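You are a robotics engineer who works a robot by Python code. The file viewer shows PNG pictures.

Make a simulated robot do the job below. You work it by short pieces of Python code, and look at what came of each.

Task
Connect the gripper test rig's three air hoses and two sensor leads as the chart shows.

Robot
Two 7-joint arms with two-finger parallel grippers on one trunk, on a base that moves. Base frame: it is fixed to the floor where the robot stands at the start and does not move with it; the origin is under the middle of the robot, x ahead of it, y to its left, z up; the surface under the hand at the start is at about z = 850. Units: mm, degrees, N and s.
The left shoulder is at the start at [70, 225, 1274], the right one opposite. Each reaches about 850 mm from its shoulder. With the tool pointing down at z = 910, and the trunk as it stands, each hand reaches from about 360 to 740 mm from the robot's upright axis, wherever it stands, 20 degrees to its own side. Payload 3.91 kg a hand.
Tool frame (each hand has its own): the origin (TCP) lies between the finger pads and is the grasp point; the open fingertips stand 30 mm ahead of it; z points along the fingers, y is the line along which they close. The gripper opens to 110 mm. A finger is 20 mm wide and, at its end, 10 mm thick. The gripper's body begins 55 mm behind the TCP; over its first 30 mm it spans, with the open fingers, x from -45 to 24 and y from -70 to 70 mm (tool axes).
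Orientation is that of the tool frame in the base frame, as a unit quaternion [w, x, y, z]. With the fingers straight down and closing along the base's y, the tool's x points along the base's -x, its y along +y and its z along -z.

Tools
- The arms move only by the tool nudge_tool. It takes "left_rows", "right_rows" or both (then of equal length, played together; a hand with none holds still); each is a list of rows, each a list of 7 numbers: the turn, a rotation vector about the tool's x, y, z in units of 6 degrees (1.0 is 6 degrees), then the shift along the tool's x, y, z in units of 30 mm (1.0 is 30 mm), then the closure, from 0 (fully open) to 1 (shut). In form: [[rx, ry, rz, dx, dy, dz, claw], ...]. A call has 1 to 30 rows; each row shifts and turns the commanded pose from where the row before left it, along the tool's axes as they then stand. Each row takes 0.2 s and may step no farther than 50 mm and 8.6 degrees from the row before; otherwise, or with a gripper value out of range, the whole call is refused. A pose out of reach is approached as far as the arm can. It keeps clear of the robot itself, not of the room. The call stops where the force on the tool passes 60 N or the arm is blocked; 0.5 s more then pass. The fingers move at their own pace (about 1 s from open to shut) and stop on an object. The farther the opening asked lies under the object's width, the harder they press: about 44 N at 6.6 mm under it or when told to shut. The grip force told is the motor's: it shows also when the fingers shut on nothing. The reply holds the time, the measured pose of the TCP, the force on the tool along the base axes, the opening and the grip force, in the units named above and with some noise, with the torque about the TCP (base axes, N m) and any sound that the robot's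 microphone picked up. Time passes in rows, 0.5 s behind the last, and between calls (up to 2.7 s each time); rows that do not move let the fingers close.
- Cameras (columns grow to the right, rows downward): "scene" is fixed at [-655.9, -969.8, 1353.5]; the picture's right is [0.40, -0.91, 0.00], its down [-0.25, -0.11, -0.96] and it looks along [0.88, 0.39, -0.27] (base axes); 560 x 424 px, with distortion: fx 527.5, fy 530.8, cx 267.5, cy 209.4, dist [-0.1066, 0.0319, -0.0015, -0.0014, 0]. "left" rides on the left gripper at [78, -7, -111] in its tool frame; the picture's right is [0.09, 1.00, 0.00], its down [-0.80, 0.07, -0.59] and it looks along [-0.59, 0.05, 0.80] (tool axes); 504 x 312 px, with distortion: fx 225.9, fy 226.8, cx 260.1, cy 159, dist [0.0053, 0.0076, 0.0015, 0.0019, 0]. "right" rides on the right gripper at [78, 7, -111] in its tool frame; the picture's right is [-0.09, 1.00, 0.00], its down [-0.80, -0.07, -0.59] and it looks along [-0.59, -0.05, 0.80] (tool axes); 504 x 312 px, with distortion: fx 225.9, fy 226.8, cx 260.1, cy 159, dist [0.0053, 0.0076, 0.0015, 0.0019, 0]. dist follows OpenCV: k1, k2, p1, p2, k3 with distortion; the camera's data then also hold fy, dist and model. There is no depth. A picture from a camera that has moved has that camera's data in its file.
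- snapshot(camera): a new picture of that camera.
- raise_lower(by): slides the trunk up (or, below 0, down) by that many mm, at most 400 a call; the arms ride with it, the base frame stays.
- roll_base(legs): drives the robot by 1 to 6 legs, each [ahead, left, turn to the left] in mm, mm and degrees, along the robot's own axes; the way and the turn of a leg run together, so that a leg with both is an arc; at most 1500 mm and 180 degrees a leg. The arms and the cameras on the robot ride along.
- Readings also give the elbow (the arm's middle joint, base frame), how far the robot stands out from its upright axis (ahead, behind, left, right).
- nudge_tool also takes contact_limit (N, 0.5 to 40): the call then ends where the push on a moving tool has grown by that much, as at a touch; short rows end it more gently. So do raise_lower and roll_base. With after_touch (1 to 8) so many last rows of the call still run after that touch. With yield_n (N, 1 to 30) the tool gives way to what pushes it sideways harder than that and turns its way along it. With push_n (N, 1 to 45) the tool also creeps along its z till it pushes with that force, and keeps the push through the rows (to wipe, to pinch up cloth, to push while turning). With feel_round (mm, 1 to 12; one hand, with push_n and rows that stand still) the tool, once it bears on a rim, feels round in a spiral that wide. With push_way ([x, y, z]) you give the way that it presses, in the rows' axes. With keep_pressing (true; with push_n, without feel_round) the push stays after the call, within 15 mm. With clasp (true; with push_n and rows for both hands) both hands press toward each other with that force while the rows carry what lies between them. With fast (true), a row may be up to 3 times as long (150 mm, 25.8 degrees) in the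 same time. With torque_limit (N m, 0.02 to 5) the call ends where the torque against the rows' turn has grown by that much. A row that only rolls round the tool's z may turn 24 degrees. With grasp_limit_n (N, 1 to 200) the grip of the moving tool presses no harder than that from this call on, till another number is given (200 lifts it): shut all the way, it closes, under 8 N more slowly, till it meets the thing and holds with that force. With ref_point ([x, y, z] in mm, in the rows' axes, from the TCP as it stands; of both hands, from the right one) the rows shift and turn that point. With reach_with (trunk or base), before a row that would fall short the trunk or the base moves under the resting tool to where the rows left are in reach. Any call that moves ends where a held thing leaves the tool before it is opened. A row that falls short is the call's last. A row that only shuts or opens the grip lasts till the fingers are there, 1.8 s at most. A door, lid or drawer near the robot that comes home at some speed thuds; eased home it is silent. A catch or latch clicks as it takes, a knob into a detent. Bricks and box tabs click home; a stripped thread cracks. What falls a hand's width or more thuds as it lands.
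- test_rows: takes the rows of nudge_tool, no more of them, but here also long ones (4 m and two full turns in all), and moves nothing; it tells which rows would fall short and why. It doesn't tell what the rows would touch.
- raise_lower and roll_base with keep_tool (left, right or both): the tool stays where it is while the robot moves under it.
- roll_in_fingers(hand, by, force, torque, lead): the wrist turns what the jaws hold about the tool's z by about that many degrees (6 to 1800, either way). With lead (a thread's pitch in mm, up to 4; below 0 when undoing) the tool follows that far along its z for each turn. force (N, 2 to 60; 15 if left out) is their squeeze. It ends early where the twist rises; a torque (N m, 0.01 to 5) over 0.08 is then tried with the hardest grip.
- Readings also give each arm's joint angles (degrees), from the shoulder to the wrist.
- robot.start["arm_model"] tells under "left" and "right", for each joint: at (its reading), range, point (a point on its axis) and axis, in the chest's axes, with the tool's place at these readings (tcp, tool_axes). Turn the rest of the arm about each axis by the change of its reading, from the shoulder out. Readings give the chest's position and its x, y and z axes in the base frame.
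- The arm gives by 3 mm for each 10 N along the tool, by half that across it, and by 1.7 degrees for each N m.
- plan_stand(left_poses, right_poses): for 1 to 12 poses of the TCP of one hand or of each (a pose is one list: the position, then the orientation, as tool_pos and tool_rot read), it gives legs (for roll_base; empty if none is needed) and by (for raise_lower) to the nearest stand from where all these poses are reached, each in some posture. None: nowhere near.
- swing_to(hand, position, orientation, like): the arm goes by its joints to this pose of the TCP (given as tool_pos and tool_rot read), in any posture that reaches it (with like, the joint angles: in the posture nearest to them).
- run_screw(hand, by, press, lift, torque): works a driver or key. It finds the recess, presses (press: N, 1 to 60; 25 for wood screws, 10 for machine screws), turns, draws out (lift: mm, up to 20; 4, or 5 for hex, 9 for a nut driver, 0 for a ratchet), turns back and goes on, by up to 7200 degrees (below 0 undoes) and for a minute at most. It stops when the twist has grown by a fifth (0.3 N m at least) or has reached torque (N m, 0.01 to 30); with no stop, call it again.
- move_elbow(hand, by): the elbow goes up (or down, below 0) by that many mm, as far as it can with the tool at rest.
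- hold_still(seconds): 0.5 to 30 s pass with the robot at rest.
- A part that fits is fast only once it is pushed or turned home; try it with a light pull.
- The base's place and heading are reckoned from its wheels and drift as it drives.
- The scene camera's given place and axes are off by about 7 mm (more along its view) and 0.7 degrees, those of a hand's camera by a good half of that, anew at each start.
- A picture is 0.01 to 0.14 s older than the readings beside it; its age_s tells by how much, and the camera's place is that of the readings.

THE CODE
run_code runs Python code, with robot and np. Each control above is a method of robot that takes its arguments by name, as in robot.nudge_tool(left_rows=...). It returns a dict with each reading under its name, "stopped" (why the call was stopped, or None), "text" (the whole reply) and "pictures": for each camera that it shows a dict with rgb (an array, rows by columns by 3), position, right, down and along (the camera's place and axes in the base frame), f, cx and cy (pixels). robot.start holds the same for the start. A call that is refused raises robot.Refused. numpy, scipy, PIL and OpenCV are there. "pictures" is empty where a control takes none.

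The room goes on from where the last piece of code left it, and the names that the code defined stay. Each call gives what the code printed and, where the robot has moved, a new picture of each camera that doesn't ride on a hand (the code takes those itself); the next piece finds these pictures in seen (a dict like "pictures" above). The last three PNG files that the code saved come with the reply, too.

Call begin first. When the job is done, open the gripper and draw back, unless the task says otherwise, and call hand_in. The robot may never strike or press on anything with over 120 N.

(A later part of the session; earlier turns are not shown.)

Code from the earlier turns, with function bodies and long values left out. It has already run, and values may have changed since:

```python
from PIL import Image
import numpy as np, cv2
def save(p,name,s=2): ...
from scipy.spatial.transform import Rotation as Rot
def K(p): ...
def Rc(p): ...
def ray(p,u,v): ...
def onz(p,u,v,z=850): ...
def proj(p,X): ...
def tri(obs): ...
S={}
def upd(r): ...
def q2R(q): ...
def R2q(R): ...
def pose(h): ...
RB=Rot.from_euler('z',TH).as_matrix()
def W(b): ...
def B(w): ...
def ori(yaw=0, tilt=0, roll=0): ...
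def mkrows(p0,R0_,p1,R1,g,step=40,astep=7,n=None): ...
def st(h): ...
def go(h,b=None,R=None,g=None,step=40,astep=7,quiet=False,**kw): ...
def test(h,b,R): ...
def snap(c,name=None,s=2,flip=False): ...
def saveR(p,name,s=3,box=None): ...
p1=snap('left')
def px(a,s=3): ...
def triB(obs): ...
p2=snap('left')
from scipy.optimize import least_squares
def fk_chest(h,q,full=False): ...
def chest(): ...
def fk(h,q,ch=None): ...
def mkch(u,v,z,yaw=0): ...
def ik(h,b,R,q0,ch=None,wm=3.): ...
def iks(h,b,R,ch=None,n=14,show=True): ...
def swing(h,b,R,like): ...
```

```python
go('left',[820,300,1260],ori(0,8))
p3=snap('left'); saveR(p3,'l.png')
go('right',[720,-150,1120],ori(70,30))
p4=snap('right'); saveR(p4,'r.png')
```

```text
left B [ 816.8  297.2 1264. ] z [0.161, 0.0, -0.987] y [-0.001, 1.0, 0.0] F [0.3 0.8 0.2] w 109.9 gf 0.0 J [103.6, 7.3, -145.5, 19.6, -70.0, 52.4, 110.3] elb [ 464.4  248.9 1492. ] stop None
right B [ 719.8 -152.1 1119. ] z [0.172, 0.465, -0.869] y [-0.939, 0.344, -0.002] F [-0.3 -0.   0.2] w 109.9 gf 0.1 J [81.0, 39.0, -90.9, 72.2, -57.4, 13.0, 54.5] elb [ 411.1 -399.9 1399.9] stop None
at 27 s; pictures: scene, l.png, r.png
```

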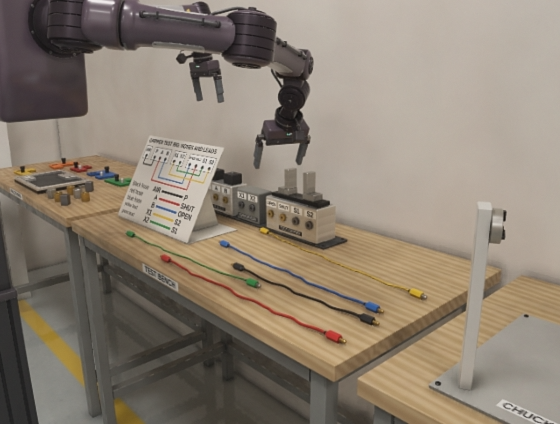

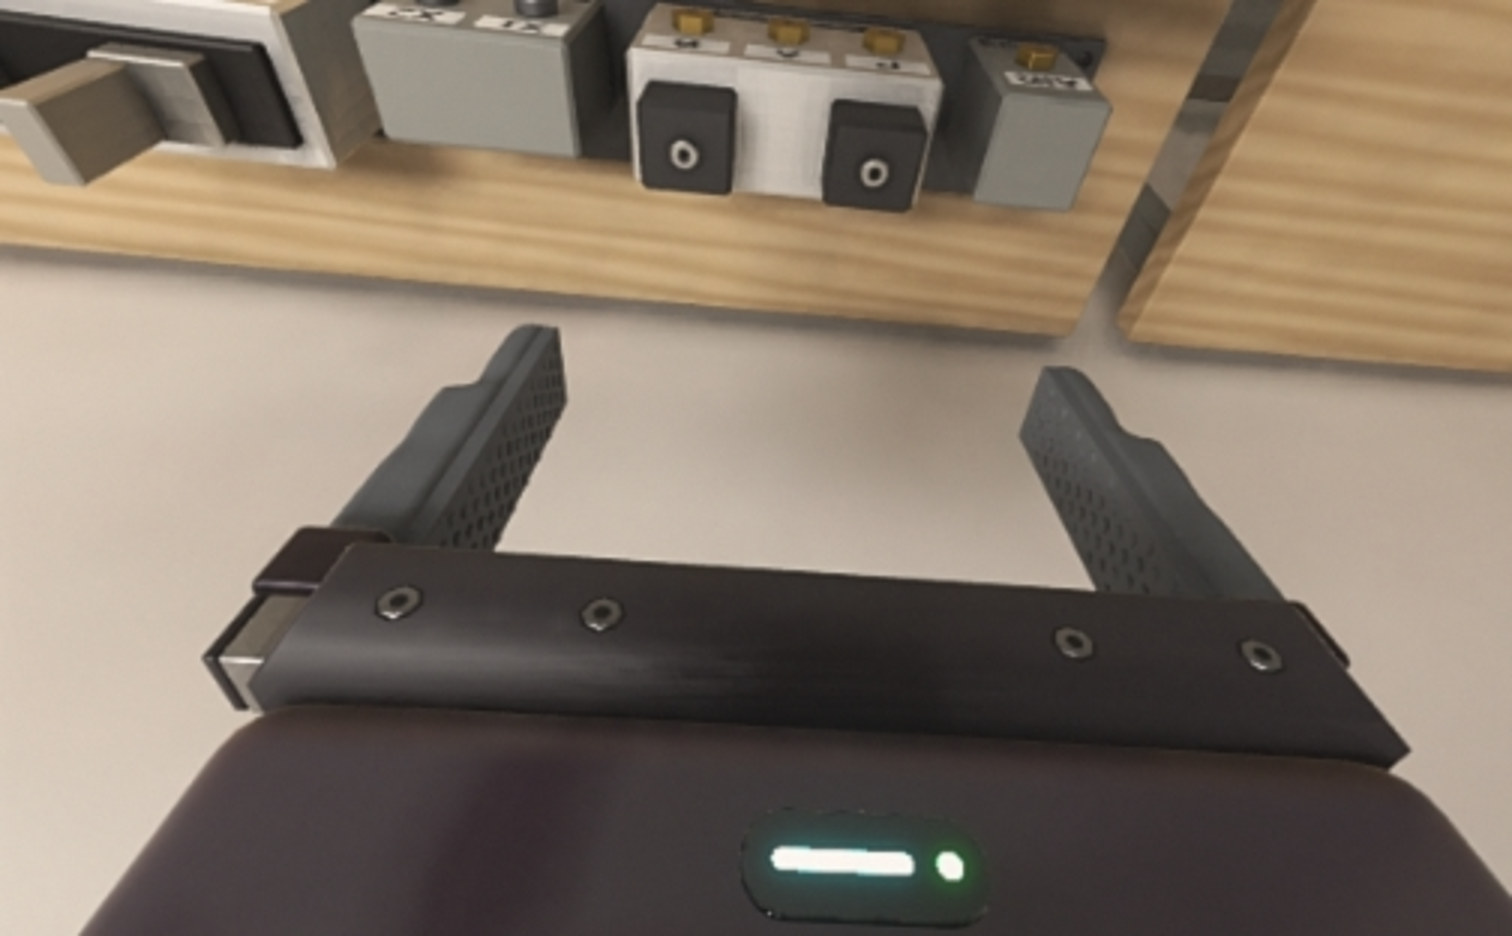

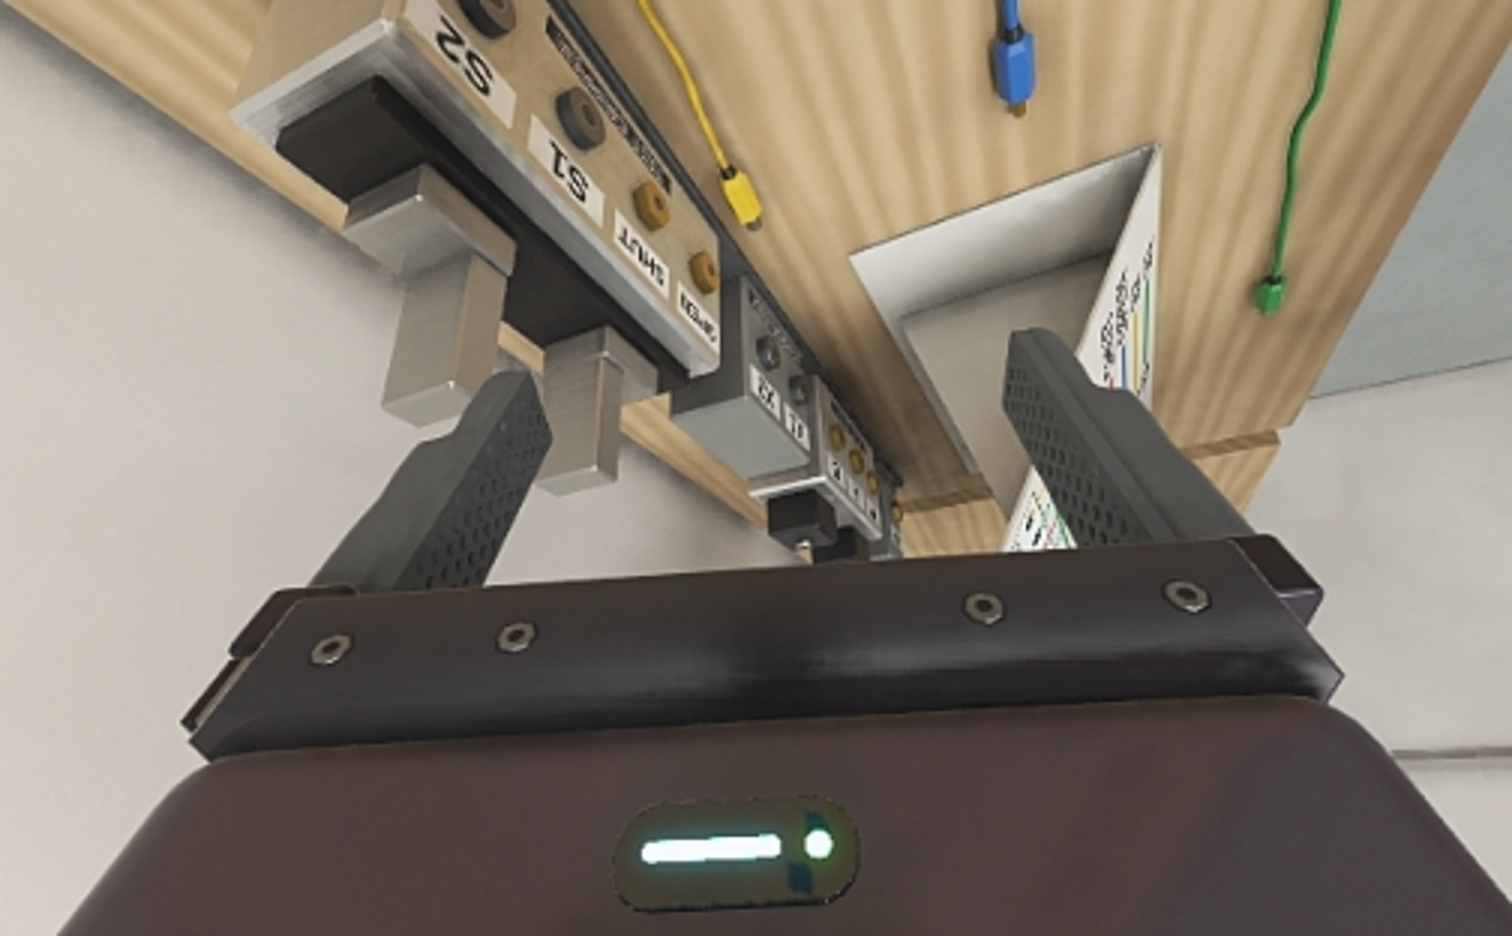

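```python
for n,l in [('chartBR',(850,257)),('chartFR',(1157,145)),('gusB',(903,318)),('gusF',(1107,253)),('chartBL',(975,475)),('tblFL',(1295,427))]:
    print(n,B(onz(p4,*px(l),850)))
for n,o in [('S1',[(p1,733,125),(p2,631,121),(p4,588,117)]),('SHUT',[(p1,814,131),(p2,711,129),(p4,657,205)]),('OPEN',[(p1,894,139),(p2,792,134),(p4,709,272)]),('X2',[(p1,1023,153),(p2,919,149),(p4,771,352)]),('X1',[(p1,1100,160),(p4,802,389)]),('B',[(p3,692,14),(p4,840,436)]),('A',[(p3,788,25),(p4,859,461)]),('P',[(p3,884,36),(p4,874,482)]),('AIR',[(p3,1037,51),(p4,899,512)]),('chartTR',[(p1,1145,332),(p2,988,299)]),('yelL',[(p1,905,57),(p2,802,56),(p4,742,196)])]:
    print(n,*triB([(a,*px((b,c))) for a,b,c in o]))
```

```text
chartBR [767.   95.8 850. ]
chartFR [577.3  90.3 850. ]
gusB [752.1 180.1 850. ]
gusF [604.5 175.3 850. ]
chartBL [755.1 523.7 850. ]
tblFL [422.2 568.  850. ]
S1 [ 827.5 -100.5  899.3] [1.6, 1.0, 2.1]
SHUT [827.4 -44.6 899.4] [2.7, 1.3, 3.1]
OPEN [828.1  12.  898.4] [2.1, 2.3, 4.3]
X2 [830.4 103.9 898.3] [2.4, 2.6, 4.5]
X1 [832.  161.9 897.8] [3.3, 3.3]
B [825.7 240.  906.3] [5.4, 5.4]
A [826.3 294.9 907.3] [5.8, 5.8]
P [827.9 350.6 906.9] [6.8, 6.8]
AIR [827.  439.9 909.7] [6.7, 6.7]
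chartTR [ 717.4   97.  1111.9] [0.5, 0.5]
yelL [807.1  15.1 846.2] [1.8, 1.9, 3.4]
at 27 s; pictures: none, as the robot has not moved
```

```python
go('left',[520,380,1400],ori(0,40))
upd(robot.raise_lower(by=-60)); st('left'); st('right')
go('right',[660,-130,1080],ori(80,35))
test('right',[604,20,930],ori(90,40))
iks('right',[604,40,921],ori(90,40))
```

```text
left B [ 561.7  367.1 1377.6] z [0.581, 0.002, -0.814] y [-0.003, 1.0, 0.001] F [-0.2 -0.1  0.4] w 109.9 gf 0.1 J [163.4, 85.5, -132.0, 123.9, -85.0, -0.3, 127.5] elb [ 194.8  523.8 1478.9] stop None
left B [ 561.7  366.7 1319.8] z [0.581, 0.003, -0.814] y [-0.004, 1.0, 0.0] F [-0.2 -0.6  0.2] w 109.9 gf 0.1 J [167.3, 85.1, -136.0, 124.0, -84.6, 0.0, 127.7] elb [ 193.4  521.  1417.8] stop None
right B [ 718.8 -149.4 1059.3] z [0.172, 0.465, -0.869] y [-0.939, 0.344, -0.002] F [ 0.5  0.9 -0.3] w 109.9 gf 0.0 J [80.4, 38.5, -91.3, 71.2, -56.7, 13.1, 54.1] elb [ 412.  -396.4 1345.6] stop None
right B [ 660.2 -131.7 1079. ] z [0.098, 0.568, -0.817] y [-0.985, 0.175, 0.003] F [0.2 1.  0.5] w 109.9 gf 0.1 J [78.5, 46.9, -88.2, 86.0, -56.1, 16.0, 50.4] elb [ 383.  -431.5 1340.1] stop None
every row is in reach
   right [ 55.3  21.4 -82.9  67.5 -46.2   5.8  34.5] margin 38 elbow [ 407.6 -314.3 1222.9]
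   right [ 33.6   9.6 -36.6  60.3 -67.8 -23.7   7.1] margin 16 elbow [ 348.7 -261.6 1144.8]
at 33 s; pictures: scene
```

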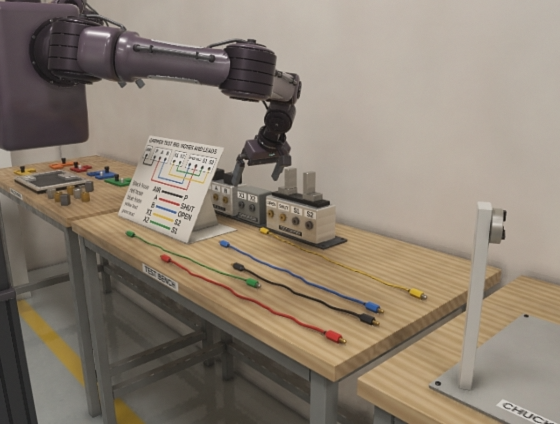

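```python
calR=[]
def view(h,lst):
    r=upd(robot.hold_still(seconds=0.5)); p=snap(h); p['tp'],p['tR']=pose(h); lst.append(p); return p
for b,y,t,ro in [([700,-150,1060],50,25,0),([720,-130,1020],20,20,0),([730,-90,980],0,25,0),([700,-90,960],0,45,0),([720,-120,1000],0,30,25),([730,-120,1060],0,10,0),([720,-60,1040],-25,20,0),([700,-100,1020],-10,30,-20),([680,-220,1000],30,35,0),([650,-120,1000],0,25,0)]:
    go('right',b,ori(y,t,ro),quiet=False); view('right',calR)
def sheet(ps_,name,cols=3,s=1):
    ims=[cv2.resize(p['rgb'],None,fx=s,fy=s,interpolation=cv2.INTER_CUBIC) for p in ps_]
    while len(ims)%cols: ims.append(ims[0]*0)
    Image.fromarray(np.vstack([np.hstack(ims[i:i+cols]) for i in range(0,len(ims),cols)])).save(name)
sheet(calR,'sheet.png')
```

```text
right B [ 701.  -149.5 1061.4] z [0.277, 0.322, -0.905] y [-0.762, 0.647, -0.003] F [-0.5 -0.3 -0.1] w 109.9 gf 0.0 J [78.3, 42.2, -87.7, 83.5, -58.4, -3.4, 78.2] elb [ 401.9 -414.3 1339.6] stop None
right B [ 722.4 -129.4 1018.4] z [0.319, 0.115, -0.941] y [-0.347, 0.938, -0.003] F [-0.3 -0.5 -1. ] w 109.9 gf 0.0 J [74.0, 30.1, -86.2, 73.0, -62.1, -18.6, 106.0] elb [ 428.  -358.4 1311.2] stop None
right B [729.2 -88.6 979.9] z [0.423, 0.002, -0.906] y [0.001, 1.0, 0.002] F [-0.5  0.3 -0.6] w 109.9 gf 0.1 J [69.4, 21.6, -87.1, 68.5, -57.1, -32.3, 126.0] elb [ 437.6 -317.  1279.3] stop None
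right B [700.3 -90.5 960.3] z [0.707, -0.0, -0.707] y [0.002, 1.0, 0.001] F [-0.3  0.2 -0.7] w 109.9 gf 0.1 J [66.7, 30.6, -102.5, 86.7, -23.6, -50.0, 119.7] elb [ 413.1 -361.4 1275.6] stop None
right B [ 720.2 -119.3  998.9] z [0.499, 0.371, -0.783] y [0.001, 0.903, 0.429] F [1.1 0.4 0.9] w 109.9 gf 0.1 J [67.1, 41.9, -90.0, 84.3, -32.7, -13.9, 126.3] elb [ 388.5 -410.  1293.6] stop None
right B [ 730.4 -120.2 1060.3] z [0.173, -0.006, -0.985] y [0.002, 1.0, -0.005] F [0.7 0.4 0. ] w 109.9 gf 0.0 J [84.3, 18.0, -92.2, 58.6, -76.2, -9.3, 129.8] elb [ 458.3 -302.  1355.9] stop None
right B [ 718.9  -58.9 1042.2] z [0.315, -0.141, -0.939] y [0.419, 0.908, 0.004] F [-0.8 -0.1 -0.4] w 109.9 gf 0.1 J [81.9, 9.4, -93.5, 61.1, -76.3, -24.3, 164.9] elb [ 465.7 -256.3 1337. ] stop None
right B [ 699.8 -100.  1018.2] z [0.439, -0.378, -0.815] y [0.164, 0.926, -0.341] F [-0.5 -0.2  0.1] w 109.9 gf 0.1 J [82.4, 8.2, -104.8, 67.5, -79.9, -35.8, 157.2] elb [ 465.1 -249.9 1339.2] stop None
right B [ 679.3 -218.6 1000.2] z [0.496, 0.283, -0.821] y [-0.502, 0.865, -0.006] F [ 0.6  0.2 -0.3] w 109.9 gf 0.2 J [85.5, 54.1, -116.5, 95.0, -25.3, -10.1, 94.8] elb [ 358.8 -457.  1361.7] stop None
right B [ 649.1 -119.6 1001.8] z [0.423, 0.002, -0.906] y [0.007, 1.0, 0.006] F [-0.1 -0.2  0.5] w 109.9 gf 0.0 J [82.7, 33.3, -106.0, 94.8, -56.5, -29.3, 146.8] elb [ 426.  -375.6 1345.9] stop None
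at 54 s; pictures: scene, sheet.png
```

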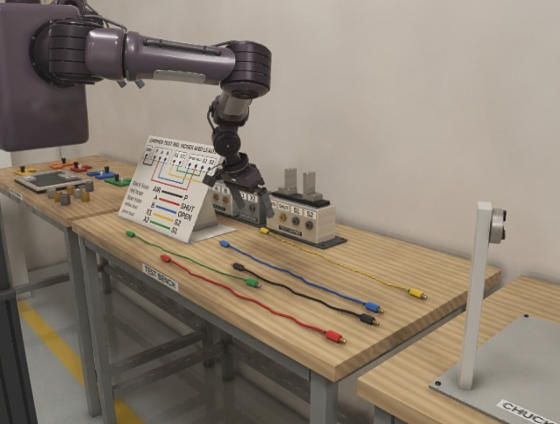

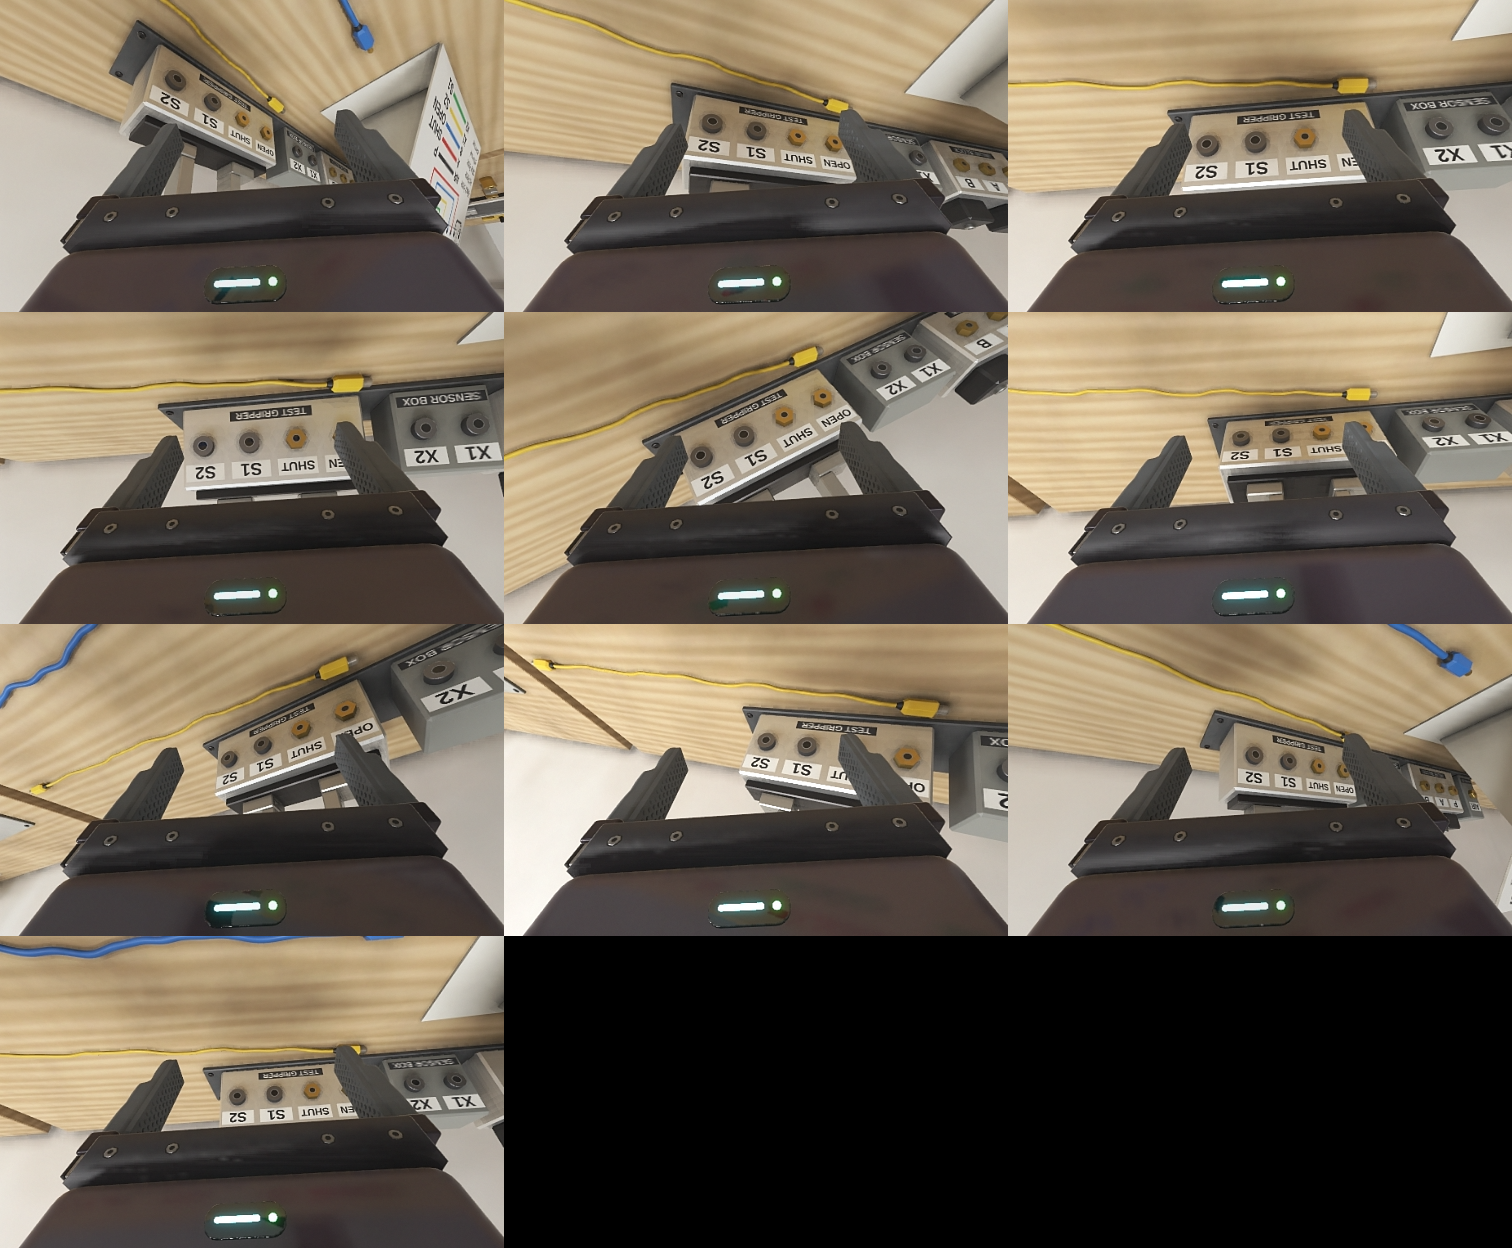

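```python
HE={'right':np.zeros(6),'left':np.zeros(6)}
def corr(p,h=None,x=None):
    # camera with mount correction (rotation deg and shift mm in camera axes)
    x=HE[h] if x is None else x
    Rn=Rc(p); U,_,Vt=np.linalg.svd(Rn); Rn=U@Vt
    R=Rn@Rot.from_rotvec(x[:3],degrees=True).as_matrix(); q=dict(p)
    q['position']=np.array(p['position'],float)+Rn@x[3:6]; q['right'],q['down'],q['along']=R.T
    return q
def rect(p,c,e1,e2,n1,n2,res):
    a=(np.arange(n1)-(n1-1)/2)*res; b=(np.arange(n2)-(n2-1)/2)*res
    A,Bb=np.meshgrid(a,b); X=(np.array(c,float)+A[...,None]*np.array(e1)+Bb[...,None]*np.array(e2)).reshape(-1,3)@RB.T
    uv=proj(p,X).reshape(n2,n1,2).astype(np.float32)
    return cv2.remap(p['rgb'],uv[...,0],uv[...,1],cv2.INTER_CUBIC)
FV,FZ=np.array([0,-1.,0]),np.array([0,0,-1.])
ims=[rect(corr(p,'right'),[840,0,900],FV,FZ,800,260,0.5) for p in calR]
Image.fromarray(np.vstack([np.hstack(ims[i:i+2]) for i in range(0,10,2)])).save('sheet.png')
saveR(calR[3],'r.png')
```

```text
at 54 s; pictures: sheet.png, r.png
```

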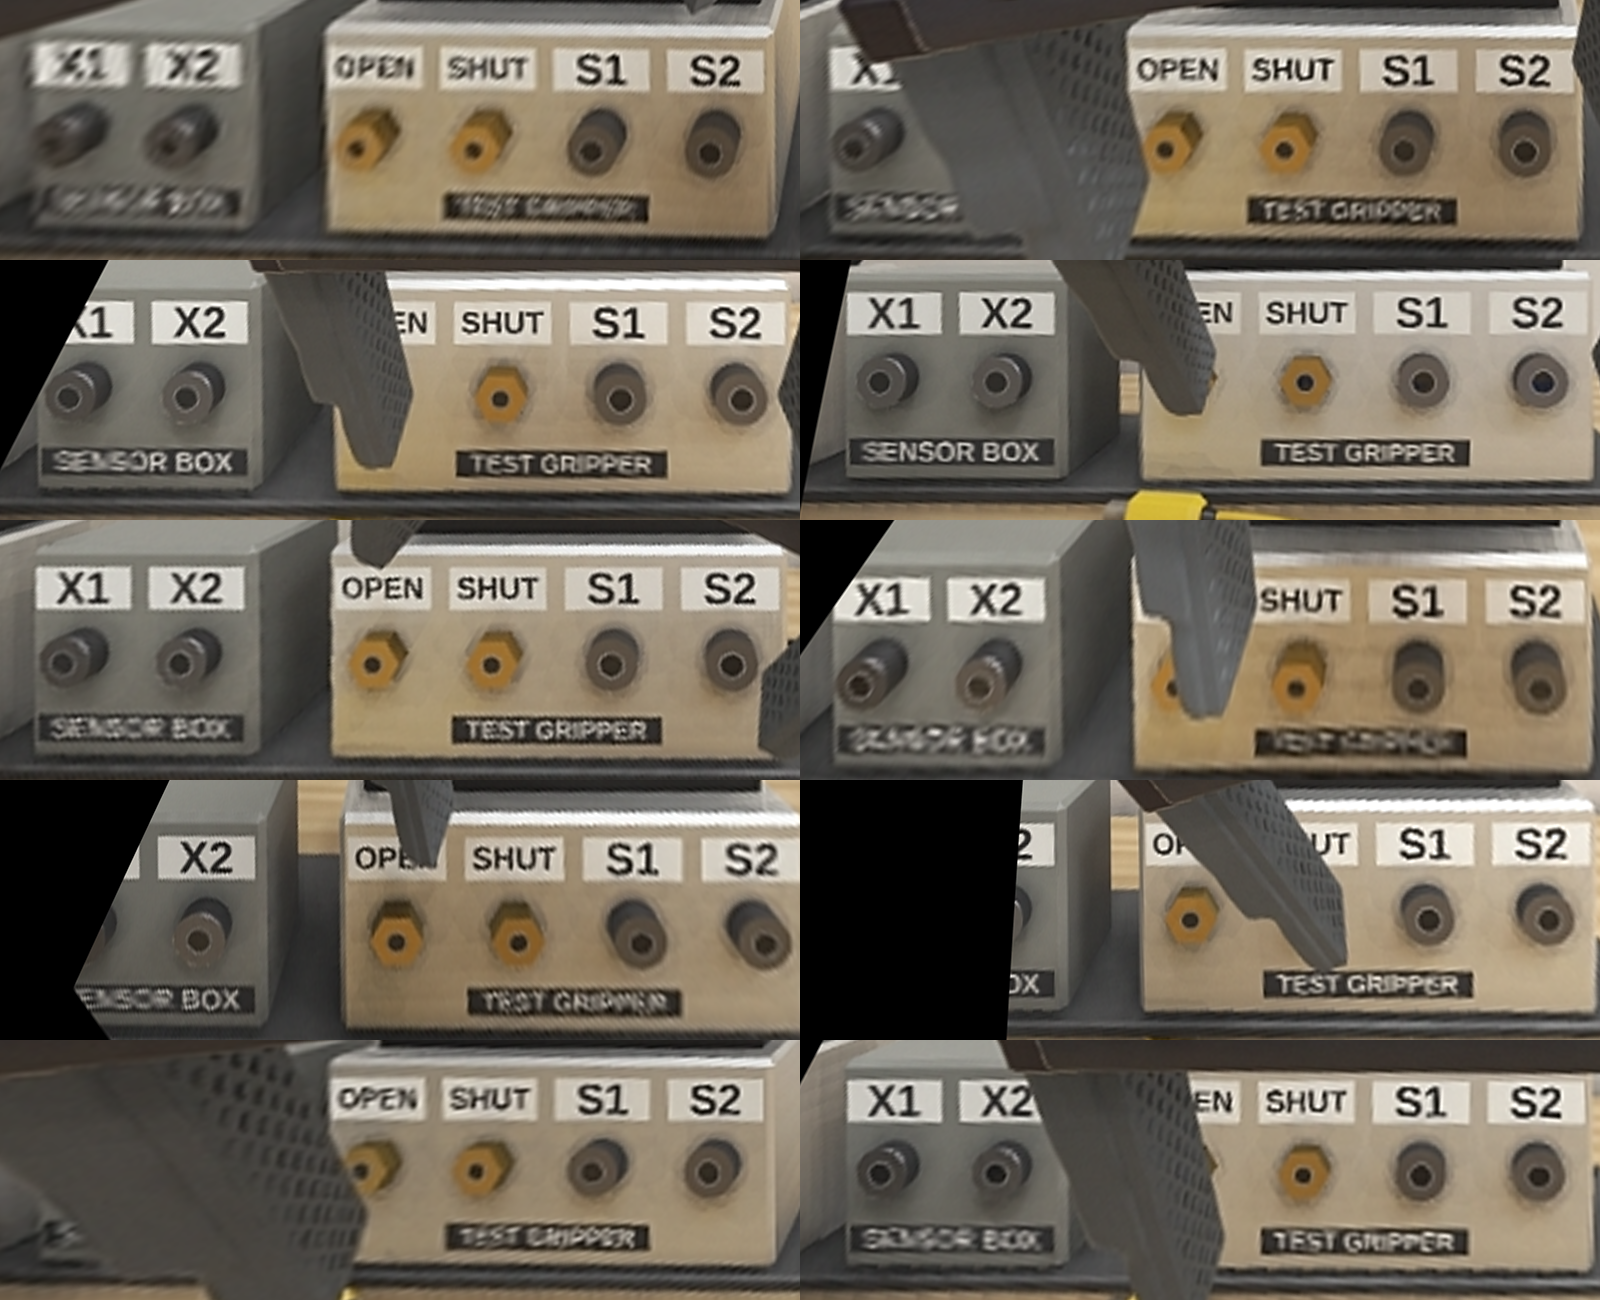

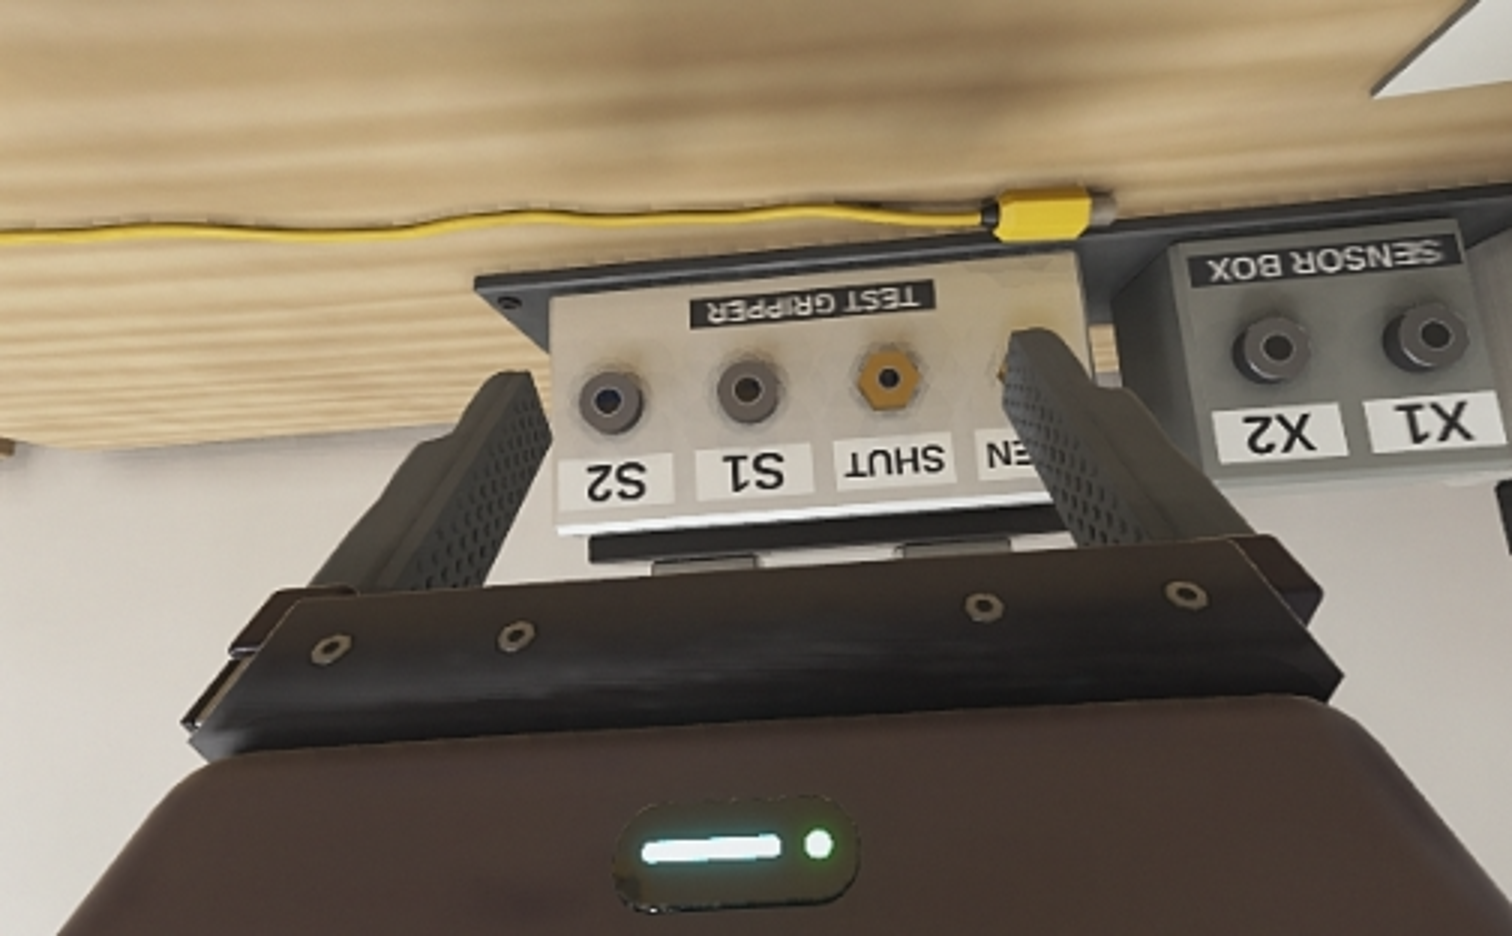

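```python
def gray(a): return cv2.cvtColor(a,cv2.COLOR_RGB2GRAY).astype(np.float32)
def ncc(img,tpl):
    m=cv2.matchTemplate(img,tpl,cv2.TM_CCOEFF_NORMED); _,mx,_,(x,y)=cv2.minMaxLoc(m)
    if x in(0,m.shape[1]-1) or y in(0,m.shape[0]-1): return None
    dx=0.5*(m[y,x-1]-m[y,x+1])/(m[y,x-1]-2*m[y,x]+m[y,x+1]); dy=0.5*(m[y-1,x]-m[y+1,x])/(m[y-1,x]-2*m[y,x]+m[y+1,x])
    return x+dx-(m.shape[1]-1)/2,y+dy-(m.shape[0]-1)/2,mx
def rp(x,y): return np.array([840,-(x-399.5)*.5,900-(y-129.5)*.5])
ref=corr(calR[4],'right')
FE={}
for n,(x,y),(w,h_) in [('X1',(83,68),(104,56)),('X2',(196,68),(104,56)),('OPEN',(382,68),(100,56)),('SHUT',(497,68),(104,56)),('S1',(613,68),(104,56)),('S2',(729,68),(104,56)),('TEST',(490,210),(96,40)),('GRIP',(622,210),(96,40)),('SENS',(90,208),(100,40)),('BOX',(200,208),(90,40))]:
    c=rp(x,y); FE['l'+n]=dict(X=c,tpl=gray(rect(ref,c,FV,FZ,w,h_,.5)))
def find(p,h,f,sr=24,th=.75):
    q=corr(p,h); hh,w=f['tpl'].shape
    if (W(f['X'])-q['position'])@q['along']<30: return None
    im=gray(rect(q,f['X'],FV,FZ,w+2*sr,hh+2*sr,.5)); m=ncc(im,f['tpl'])
    if m is None or m[2]<th: return None
    return proj(q,W(f['X']+.5*m[0]*FV+.5*m[1]*FZ))[0]
obs=[]
for i,p in enumerate(calR):
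    for n,f in FE.items():
        uv=find(p,'right',f)
        if uv is not None: obs.append((i,n,uv))
print(len(obs))
# holes picked on the sheet, refined by darkness
HP={'X1':{0:(55,146),1:(853,148),2:(68,398),3:(879,382),4:(62,663),5:(859,688),9:(879,1172)},'X2':{0:(170,146),2:(185,398),3:(995,382),4:(178,663),5:(974,688),6:(199,940),9:(995,1173)},
'OPEN':{0:(356,148),1:(1165,149),4:(372,665),6:(396,941),7:(1190,919),8:(366,1171)},'SHUT':{0:(473,150),1:(1284,149),2:(500,398),3:(1305,382),4:(491,664),5:(1296,688),6:(519,942),8:(475,1172),9:(1303,1175)},
'S1':{0:(591,151),1:(1404,149),2:(620,398),3:(1424,382),4:(610,664),5:(1417,688),6:(641,942),7:(1429,919),8:(592,1172),9:(1420,1174)},'S2':{0:(709,152),1:(1524,149),2:(742,399),3:(1543,382),4:(731,664),5:(1540,688),6:(765,942),7:(1550,920),8:(709,1172),9:(1539,1174)}}
for n,d in HP.items():
    for i,(x,y) in d.items(): obs.append((i,'h'+n,proj(corr(calR[i],'right'),W(rp(x%800,y%260)))[0]))
def BA(pics,obs,h,sig=(0.15,0.4)):
    names=sorted({o[1] for o in obs}); X0=np.array([tri([(corr(pics[i],h),*uv) for i,n,uv in obs if n==m])[0] for m in names]); N=len(pics)
    def f(x):
        cs=[corr(corr(p,x=x[:6]),x=x[6+6*i:12+6*i]) for i,p in enumerate(pics)]; X=x[6+6*N:].reshape(-1,3); r=[]
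        for i in range(N):
            o=[o for o in obs if o[0]==i]
            if o: r.append(((proj(cs[i],X[[names.index(k[1]) for k in o]])-np.array([k[2] for k in o]))/.3).ravel())
        e=x[6:6+6*N].reshape(N,6)/np.array([sig[0]]*3+[sig[1]]*3)
        return np.r_[np.concatenate(r),e.ravel(),x[:3]/.5,x[3:6]/4]
    s=least_squares(f,np.r_[HE[h],np.zeros(6*N),X0.ravel()],loss='soft_l1')
    cov=np.linalg.inv(s.jac.T@s.jac)
    print('rms px',np.sqrt(np.mean(s.fun[:2*len(obs)]**2))*.3,'HE',np.round(s.x[:6],2).tolist(),'sd',np.round(np.sqrt(np.diag(cov))[:6],2).tolist()); print(np.round(s.x[6:6+6*N].reshape(N,6),2).tolist())
    return s.x[:6],{n:B(X) for n,X in zip(names,s.x[6+6*N:].reshape(-1,3))}
he,PT=BA(calR,obs,'right')
for n,X in PT.items(): print(n,X)
```

```text
75
rms px 0.16131707270514256 HE [0.13, 0.56, -0.09, 1.64, -0.51, -2.44] sd [0.15, 0.26, 0.23, 1.36, 1.04, 1.88]
[[-0.03, 0.16, -0.0, -0.01, 0.03, -0.29], [-0.04, -0.14, 0.02, -0.07, 0.06, 0.06], [0.12, -0.12, -0.04, -0.43, -0.18, -0.08], [0.12, 0.11, 0.02, 0.32, -0.16, 0.06], [-0.03, 0.04, 0.01, -0.01, 0.06, 0.07], [0.06, -0.04, 0.11, 0.03, -0.11, 0.12], [-0.06, -0.11, 0.02, -0.25, 0.18, -0.27], [-0.11, 0.01, -0.01, -0.02, 0.12, -0.1], [-0.03, 0.07, -0.01, 0.01, 0.07, -0.05], [0.04, 0.05, -0.14, 0.59, -0.1, 0.8]]
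hOPEN [817.7   5.5 907.8]
hS1 [ 816.9 -104.5  908.8]
hS2 [ 816.4 -159.5  909.2]
hSHUT [816.7 -49.7 908.7]
hX1 [817.4 150.  907.9]
hX2 [816.6  94.8 908.6]
lBOX [825.6  93.8 871.8]
lGRIP [ 824.3 -108.5  873. ]
lOPEN [825.2   5.7 939.1]
lS1 [ 824.5 -104.5  939.6]
lS2 [ 824.1 -159.1  939.9]
lSENS [826.  147.5 871.4]
lSHUT [824.8 -49.4 939.4]
lTEST [824.8 -45.9 872.2]
lX1 [825.6 150.4 938.7]
lX2 [825.4  95.4 938.9]
at 54 s; pictures: none, as the robot has not moved
```

```python
HE['right']=he
go('right',[630,-90,1030],ori(60,35),g=1.0)
c1=view('right',calR)
go('right',[604,-10,960],ori(90,40))
c2=view('right',calR)
saveR(c1,'a.png'); saveR(c2,'b.png')
```

```text
right B [ 630.8  -90.7 1028.8] z [0.284, 0.498, -0.819] y [-0.867, 0.499, 0.002] F [-0.3  0.3 -0.9] w 0.0 gf 34.4 J [86.1, 45.5, -112.8, 99.5, -30.3, -1.4, 80.2] elb [ 394.5 -427.2 1369.8] stop None
right B [603.7 -10.4 959. ] z [-0.003, 0.639, -0.769] y [-1.0, -0.001, 0.003] F [-0.4  1.   0. ] w 0.0 gf 33.9 J [78.2, 29.2, -116.3, 81.4, -24.3, 18.1, 56.5] elb [ 433.8 -359.  1326.7] stop None
at 59 s; pictures: scene, a.png, b.png
```

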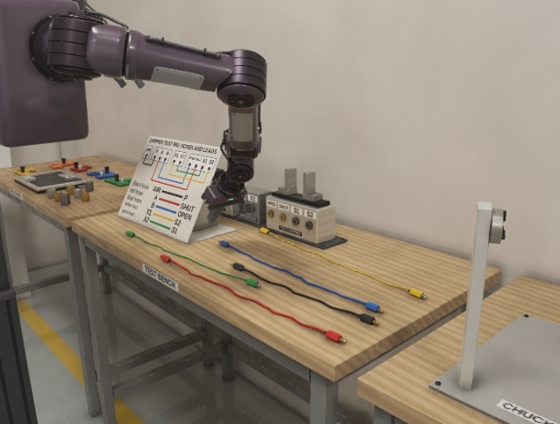

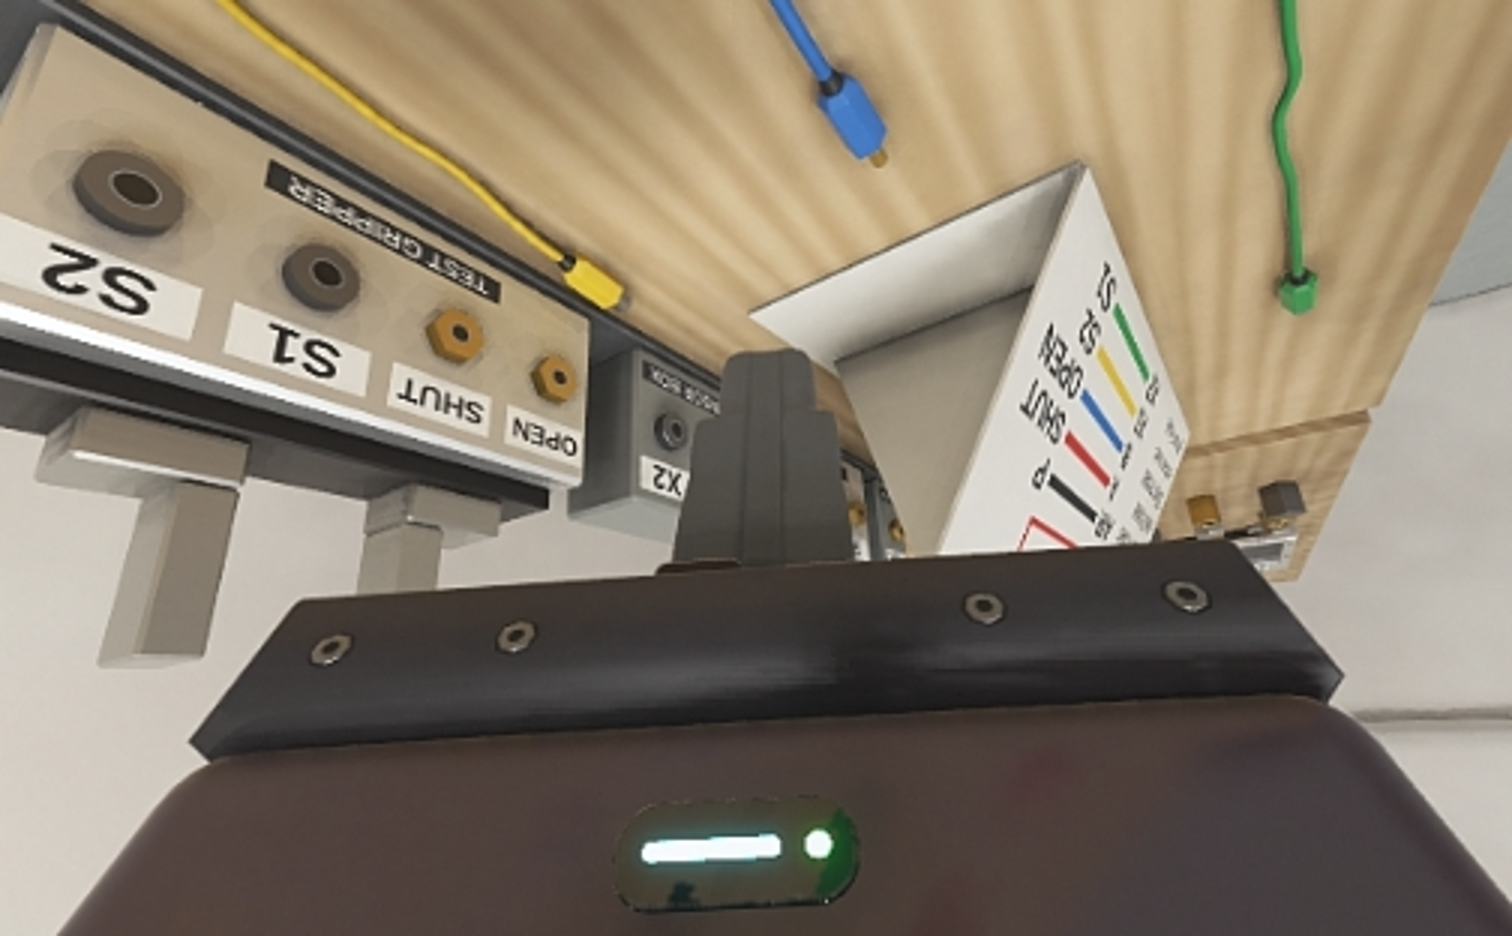

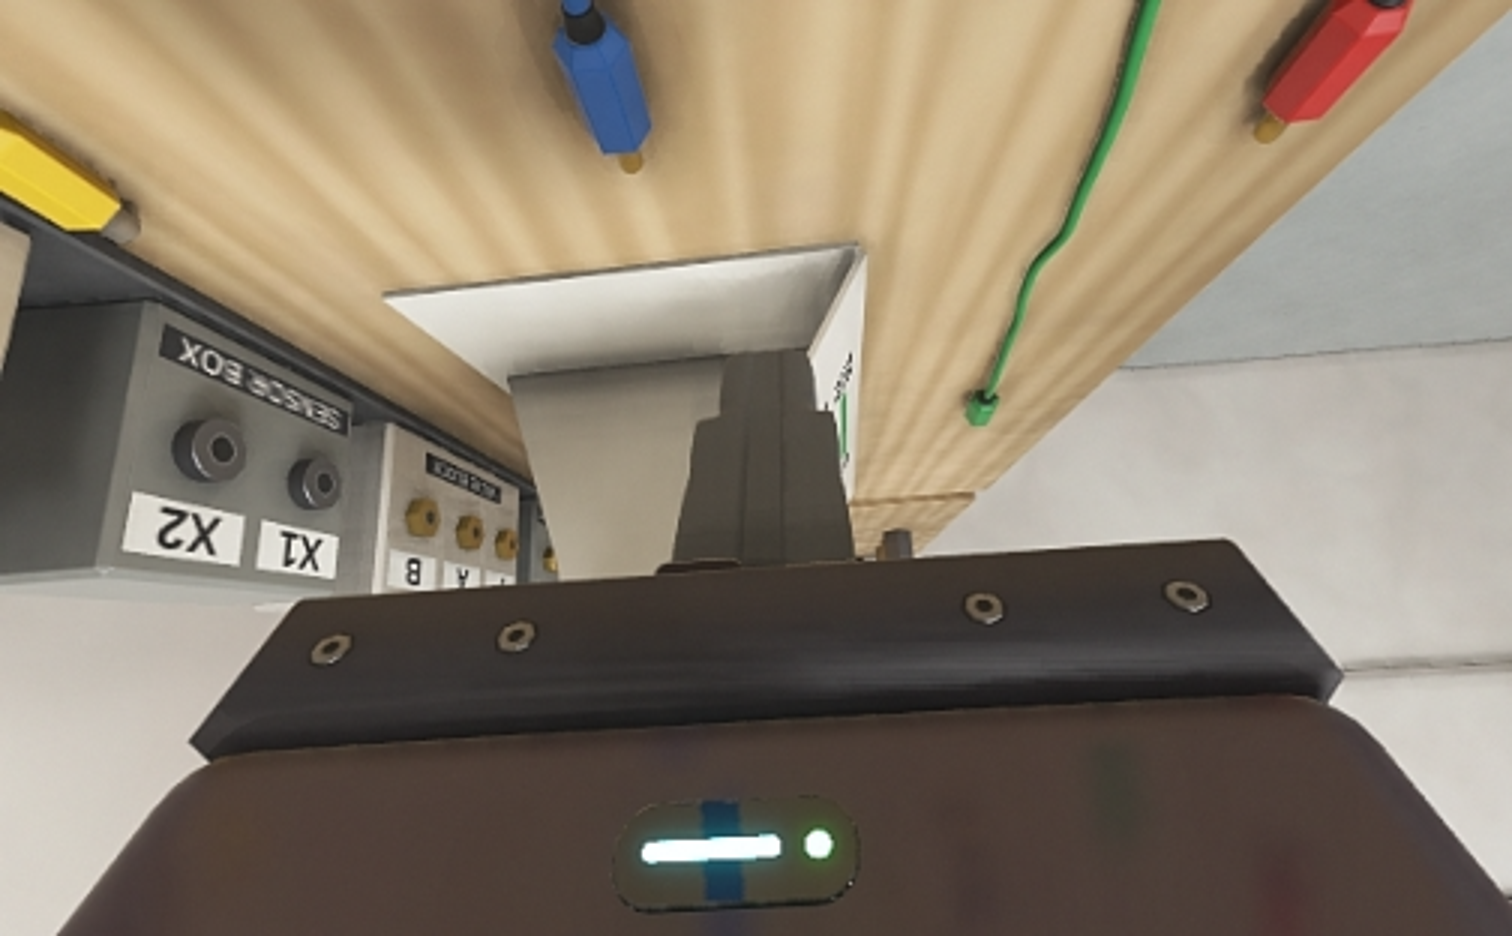

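```python
def T(o,h='right',s=3): return triB([(corr(a,h),*px((b,c),s)) for a,b,c in o])
for n,o in [('FR',[(c1,1083,163),(c2,860,246),(p4,1157,145)]),('BR',[(c1,750,315),(c2,384,296),(p4,850,257),(calR[3],1372,96)]),('gusB',[(c1,836,361),(c2,510,378),(p4,903,318)]),('B',[(c2,428,517),(p4,840,436)]),('A',[(c2,474,532),(p4,859,461)]),('bluTip',[(c1,879,161),(c2,631,165),(p4,1018,110)])]:
    print(n,*T(o))
def onv(p,h,a,v,s=3):
    o,d=ray(corr(p,h),*px(a,s)); o=B(o);d=B(d); return o+d*(v-o[1])/d[1]
def onu(p,h,a,u,s=3):
    o,d=ray(corr(p,h),*px(a,s)); o=B(o);d=B(d); return o+d*(u-o[0])/d[0]
def onzB(p,h,a,z,s=3): return B(onz(corr(p,h),*px(a,s),z))
print(onv(c1,'right',(1083,163),85),onv(c1,'right',(1010,350),85),onv(c1,'right',(940,550),85),onv(c2,'right',(808,347),85))
print('gusset',onv(c2,'right',(510,378),170),onv(c2,'right',(560,578),170))
print('FL',onzB(c1,'right',(1191,444),852))
```

```text
FR [568.7  92.1 847.1] [0.4, 0.6, 0.7]
BR [759.3  94.  850.4] [0.9, 0.5, 0.6, 1.1]
gusB [743.2 173.1 854.2] [0.6, 0.4, 0.2]
B [821.9 239.3 908. ] [1.1, 1.1]
A [823.  296.2 907.8] [1.0, 1.0]
bluTip [640.9  26.4 854.3] [0.3, 1.4, 1.7]
[568.   85.  852.6] [612.9  85.  930.7] [ 656.9   85.  1013.6] [591.6  85.  891.1]
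gusset [741.9 170.  855.9] [714.2 170.  958.1]
FL [553.9 545.7 852. ]
at 59 s; pictures: none, as the robot has not moved
```

```python
go('right',[598,45,912],ori(90,40))
t0=view('right',[])
r=go('right',[598,78,912],ori(90,40),step=3,contact_limit=5)
r=upd(robot.hold_still(seconds=0.5)); st('right')
t1=view('right',[])
saveR(t1,'b.png')
```

```text
right B [596.5  44.9 912.9] z [0.001, 0.645, -0.764] y [-1.0, 0.001, -0.001] F [0.8 0.1 0.3] w 0.0 gf 34.3 J [70.9, 19.1, -115.2, 71.4, -21.8, 15.8, 56.2] elb [ 440.1 -306.8 1290.1] stop None
right B [597.1  77.4 912.2] z [0.001, 0.647, -0.763] y [-1.0, 0.001, -0.001] F [-0.1 -0.9  0. ] w 0.0 gf 33.9 J [69.7, 14.2, -113.9, 67.5, -22.7, 15.1, 57.2] elb [ 441.8 -281.4 1279.7] stop None
right B [597.1  77.4 912.2] z [-0.003, 0.644, -0.765] y [-1.0, -0.004, -0.0] F [-1.7 -0.7  0.2] w 0.0 gf 33.6 J [69.7, 14.1, -113.9, 67.5, -22.7, 15.0, 57.2] elb [ 441.8 -281.4 1279.7] stop None
at 64 s; pictures: scene, b.png
```

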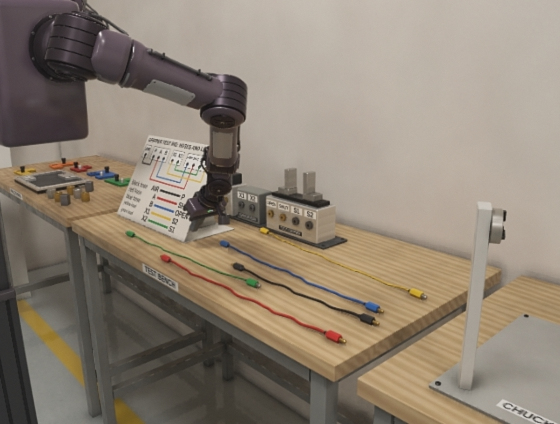

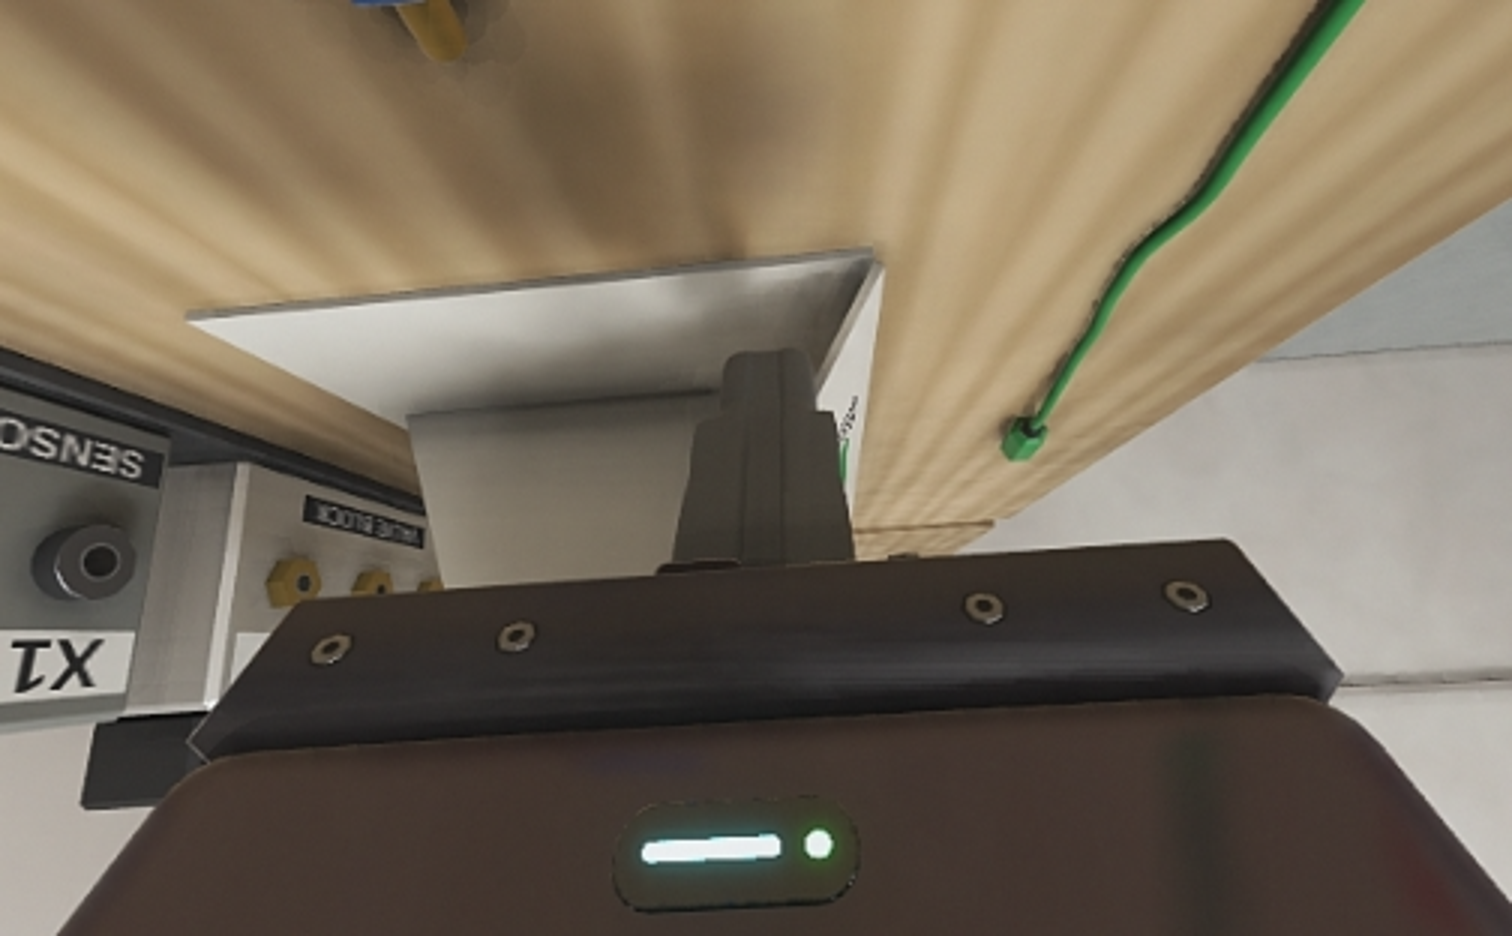

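```python
print(onzB(t1,'right',(872,248),848),onzB(t1,'right',(187,318),850))
go('right',[604,-10,960],ori(90,40))
c3=view('right',[])
Image.fromarray(cv2.resize(np.vstack([c2['rgb'][40:200,80:420],c3['rgb'][40:200,80:420]]),None,fx=3,fy=3,interpolation=cv2.INTER_CUBIC)).save('b.png')
```

```text
[568.8 103.1 848. ] [759.  107.1 850. ]
right B [605.8 -10.8 959.6] z [0.001, 0.647, -0.763] y [-1.0, 0.001, -0.001] F [ 0.9  0.1 -1.3] w 0.0 gf 33.6 J [76.2, 30.0, -113.0, 80.8, -26.7, 17.6, 54.1] elb [ 431.3 -359.7 1319.8] stop None
at 66 s; pictures: scene, b.png
```

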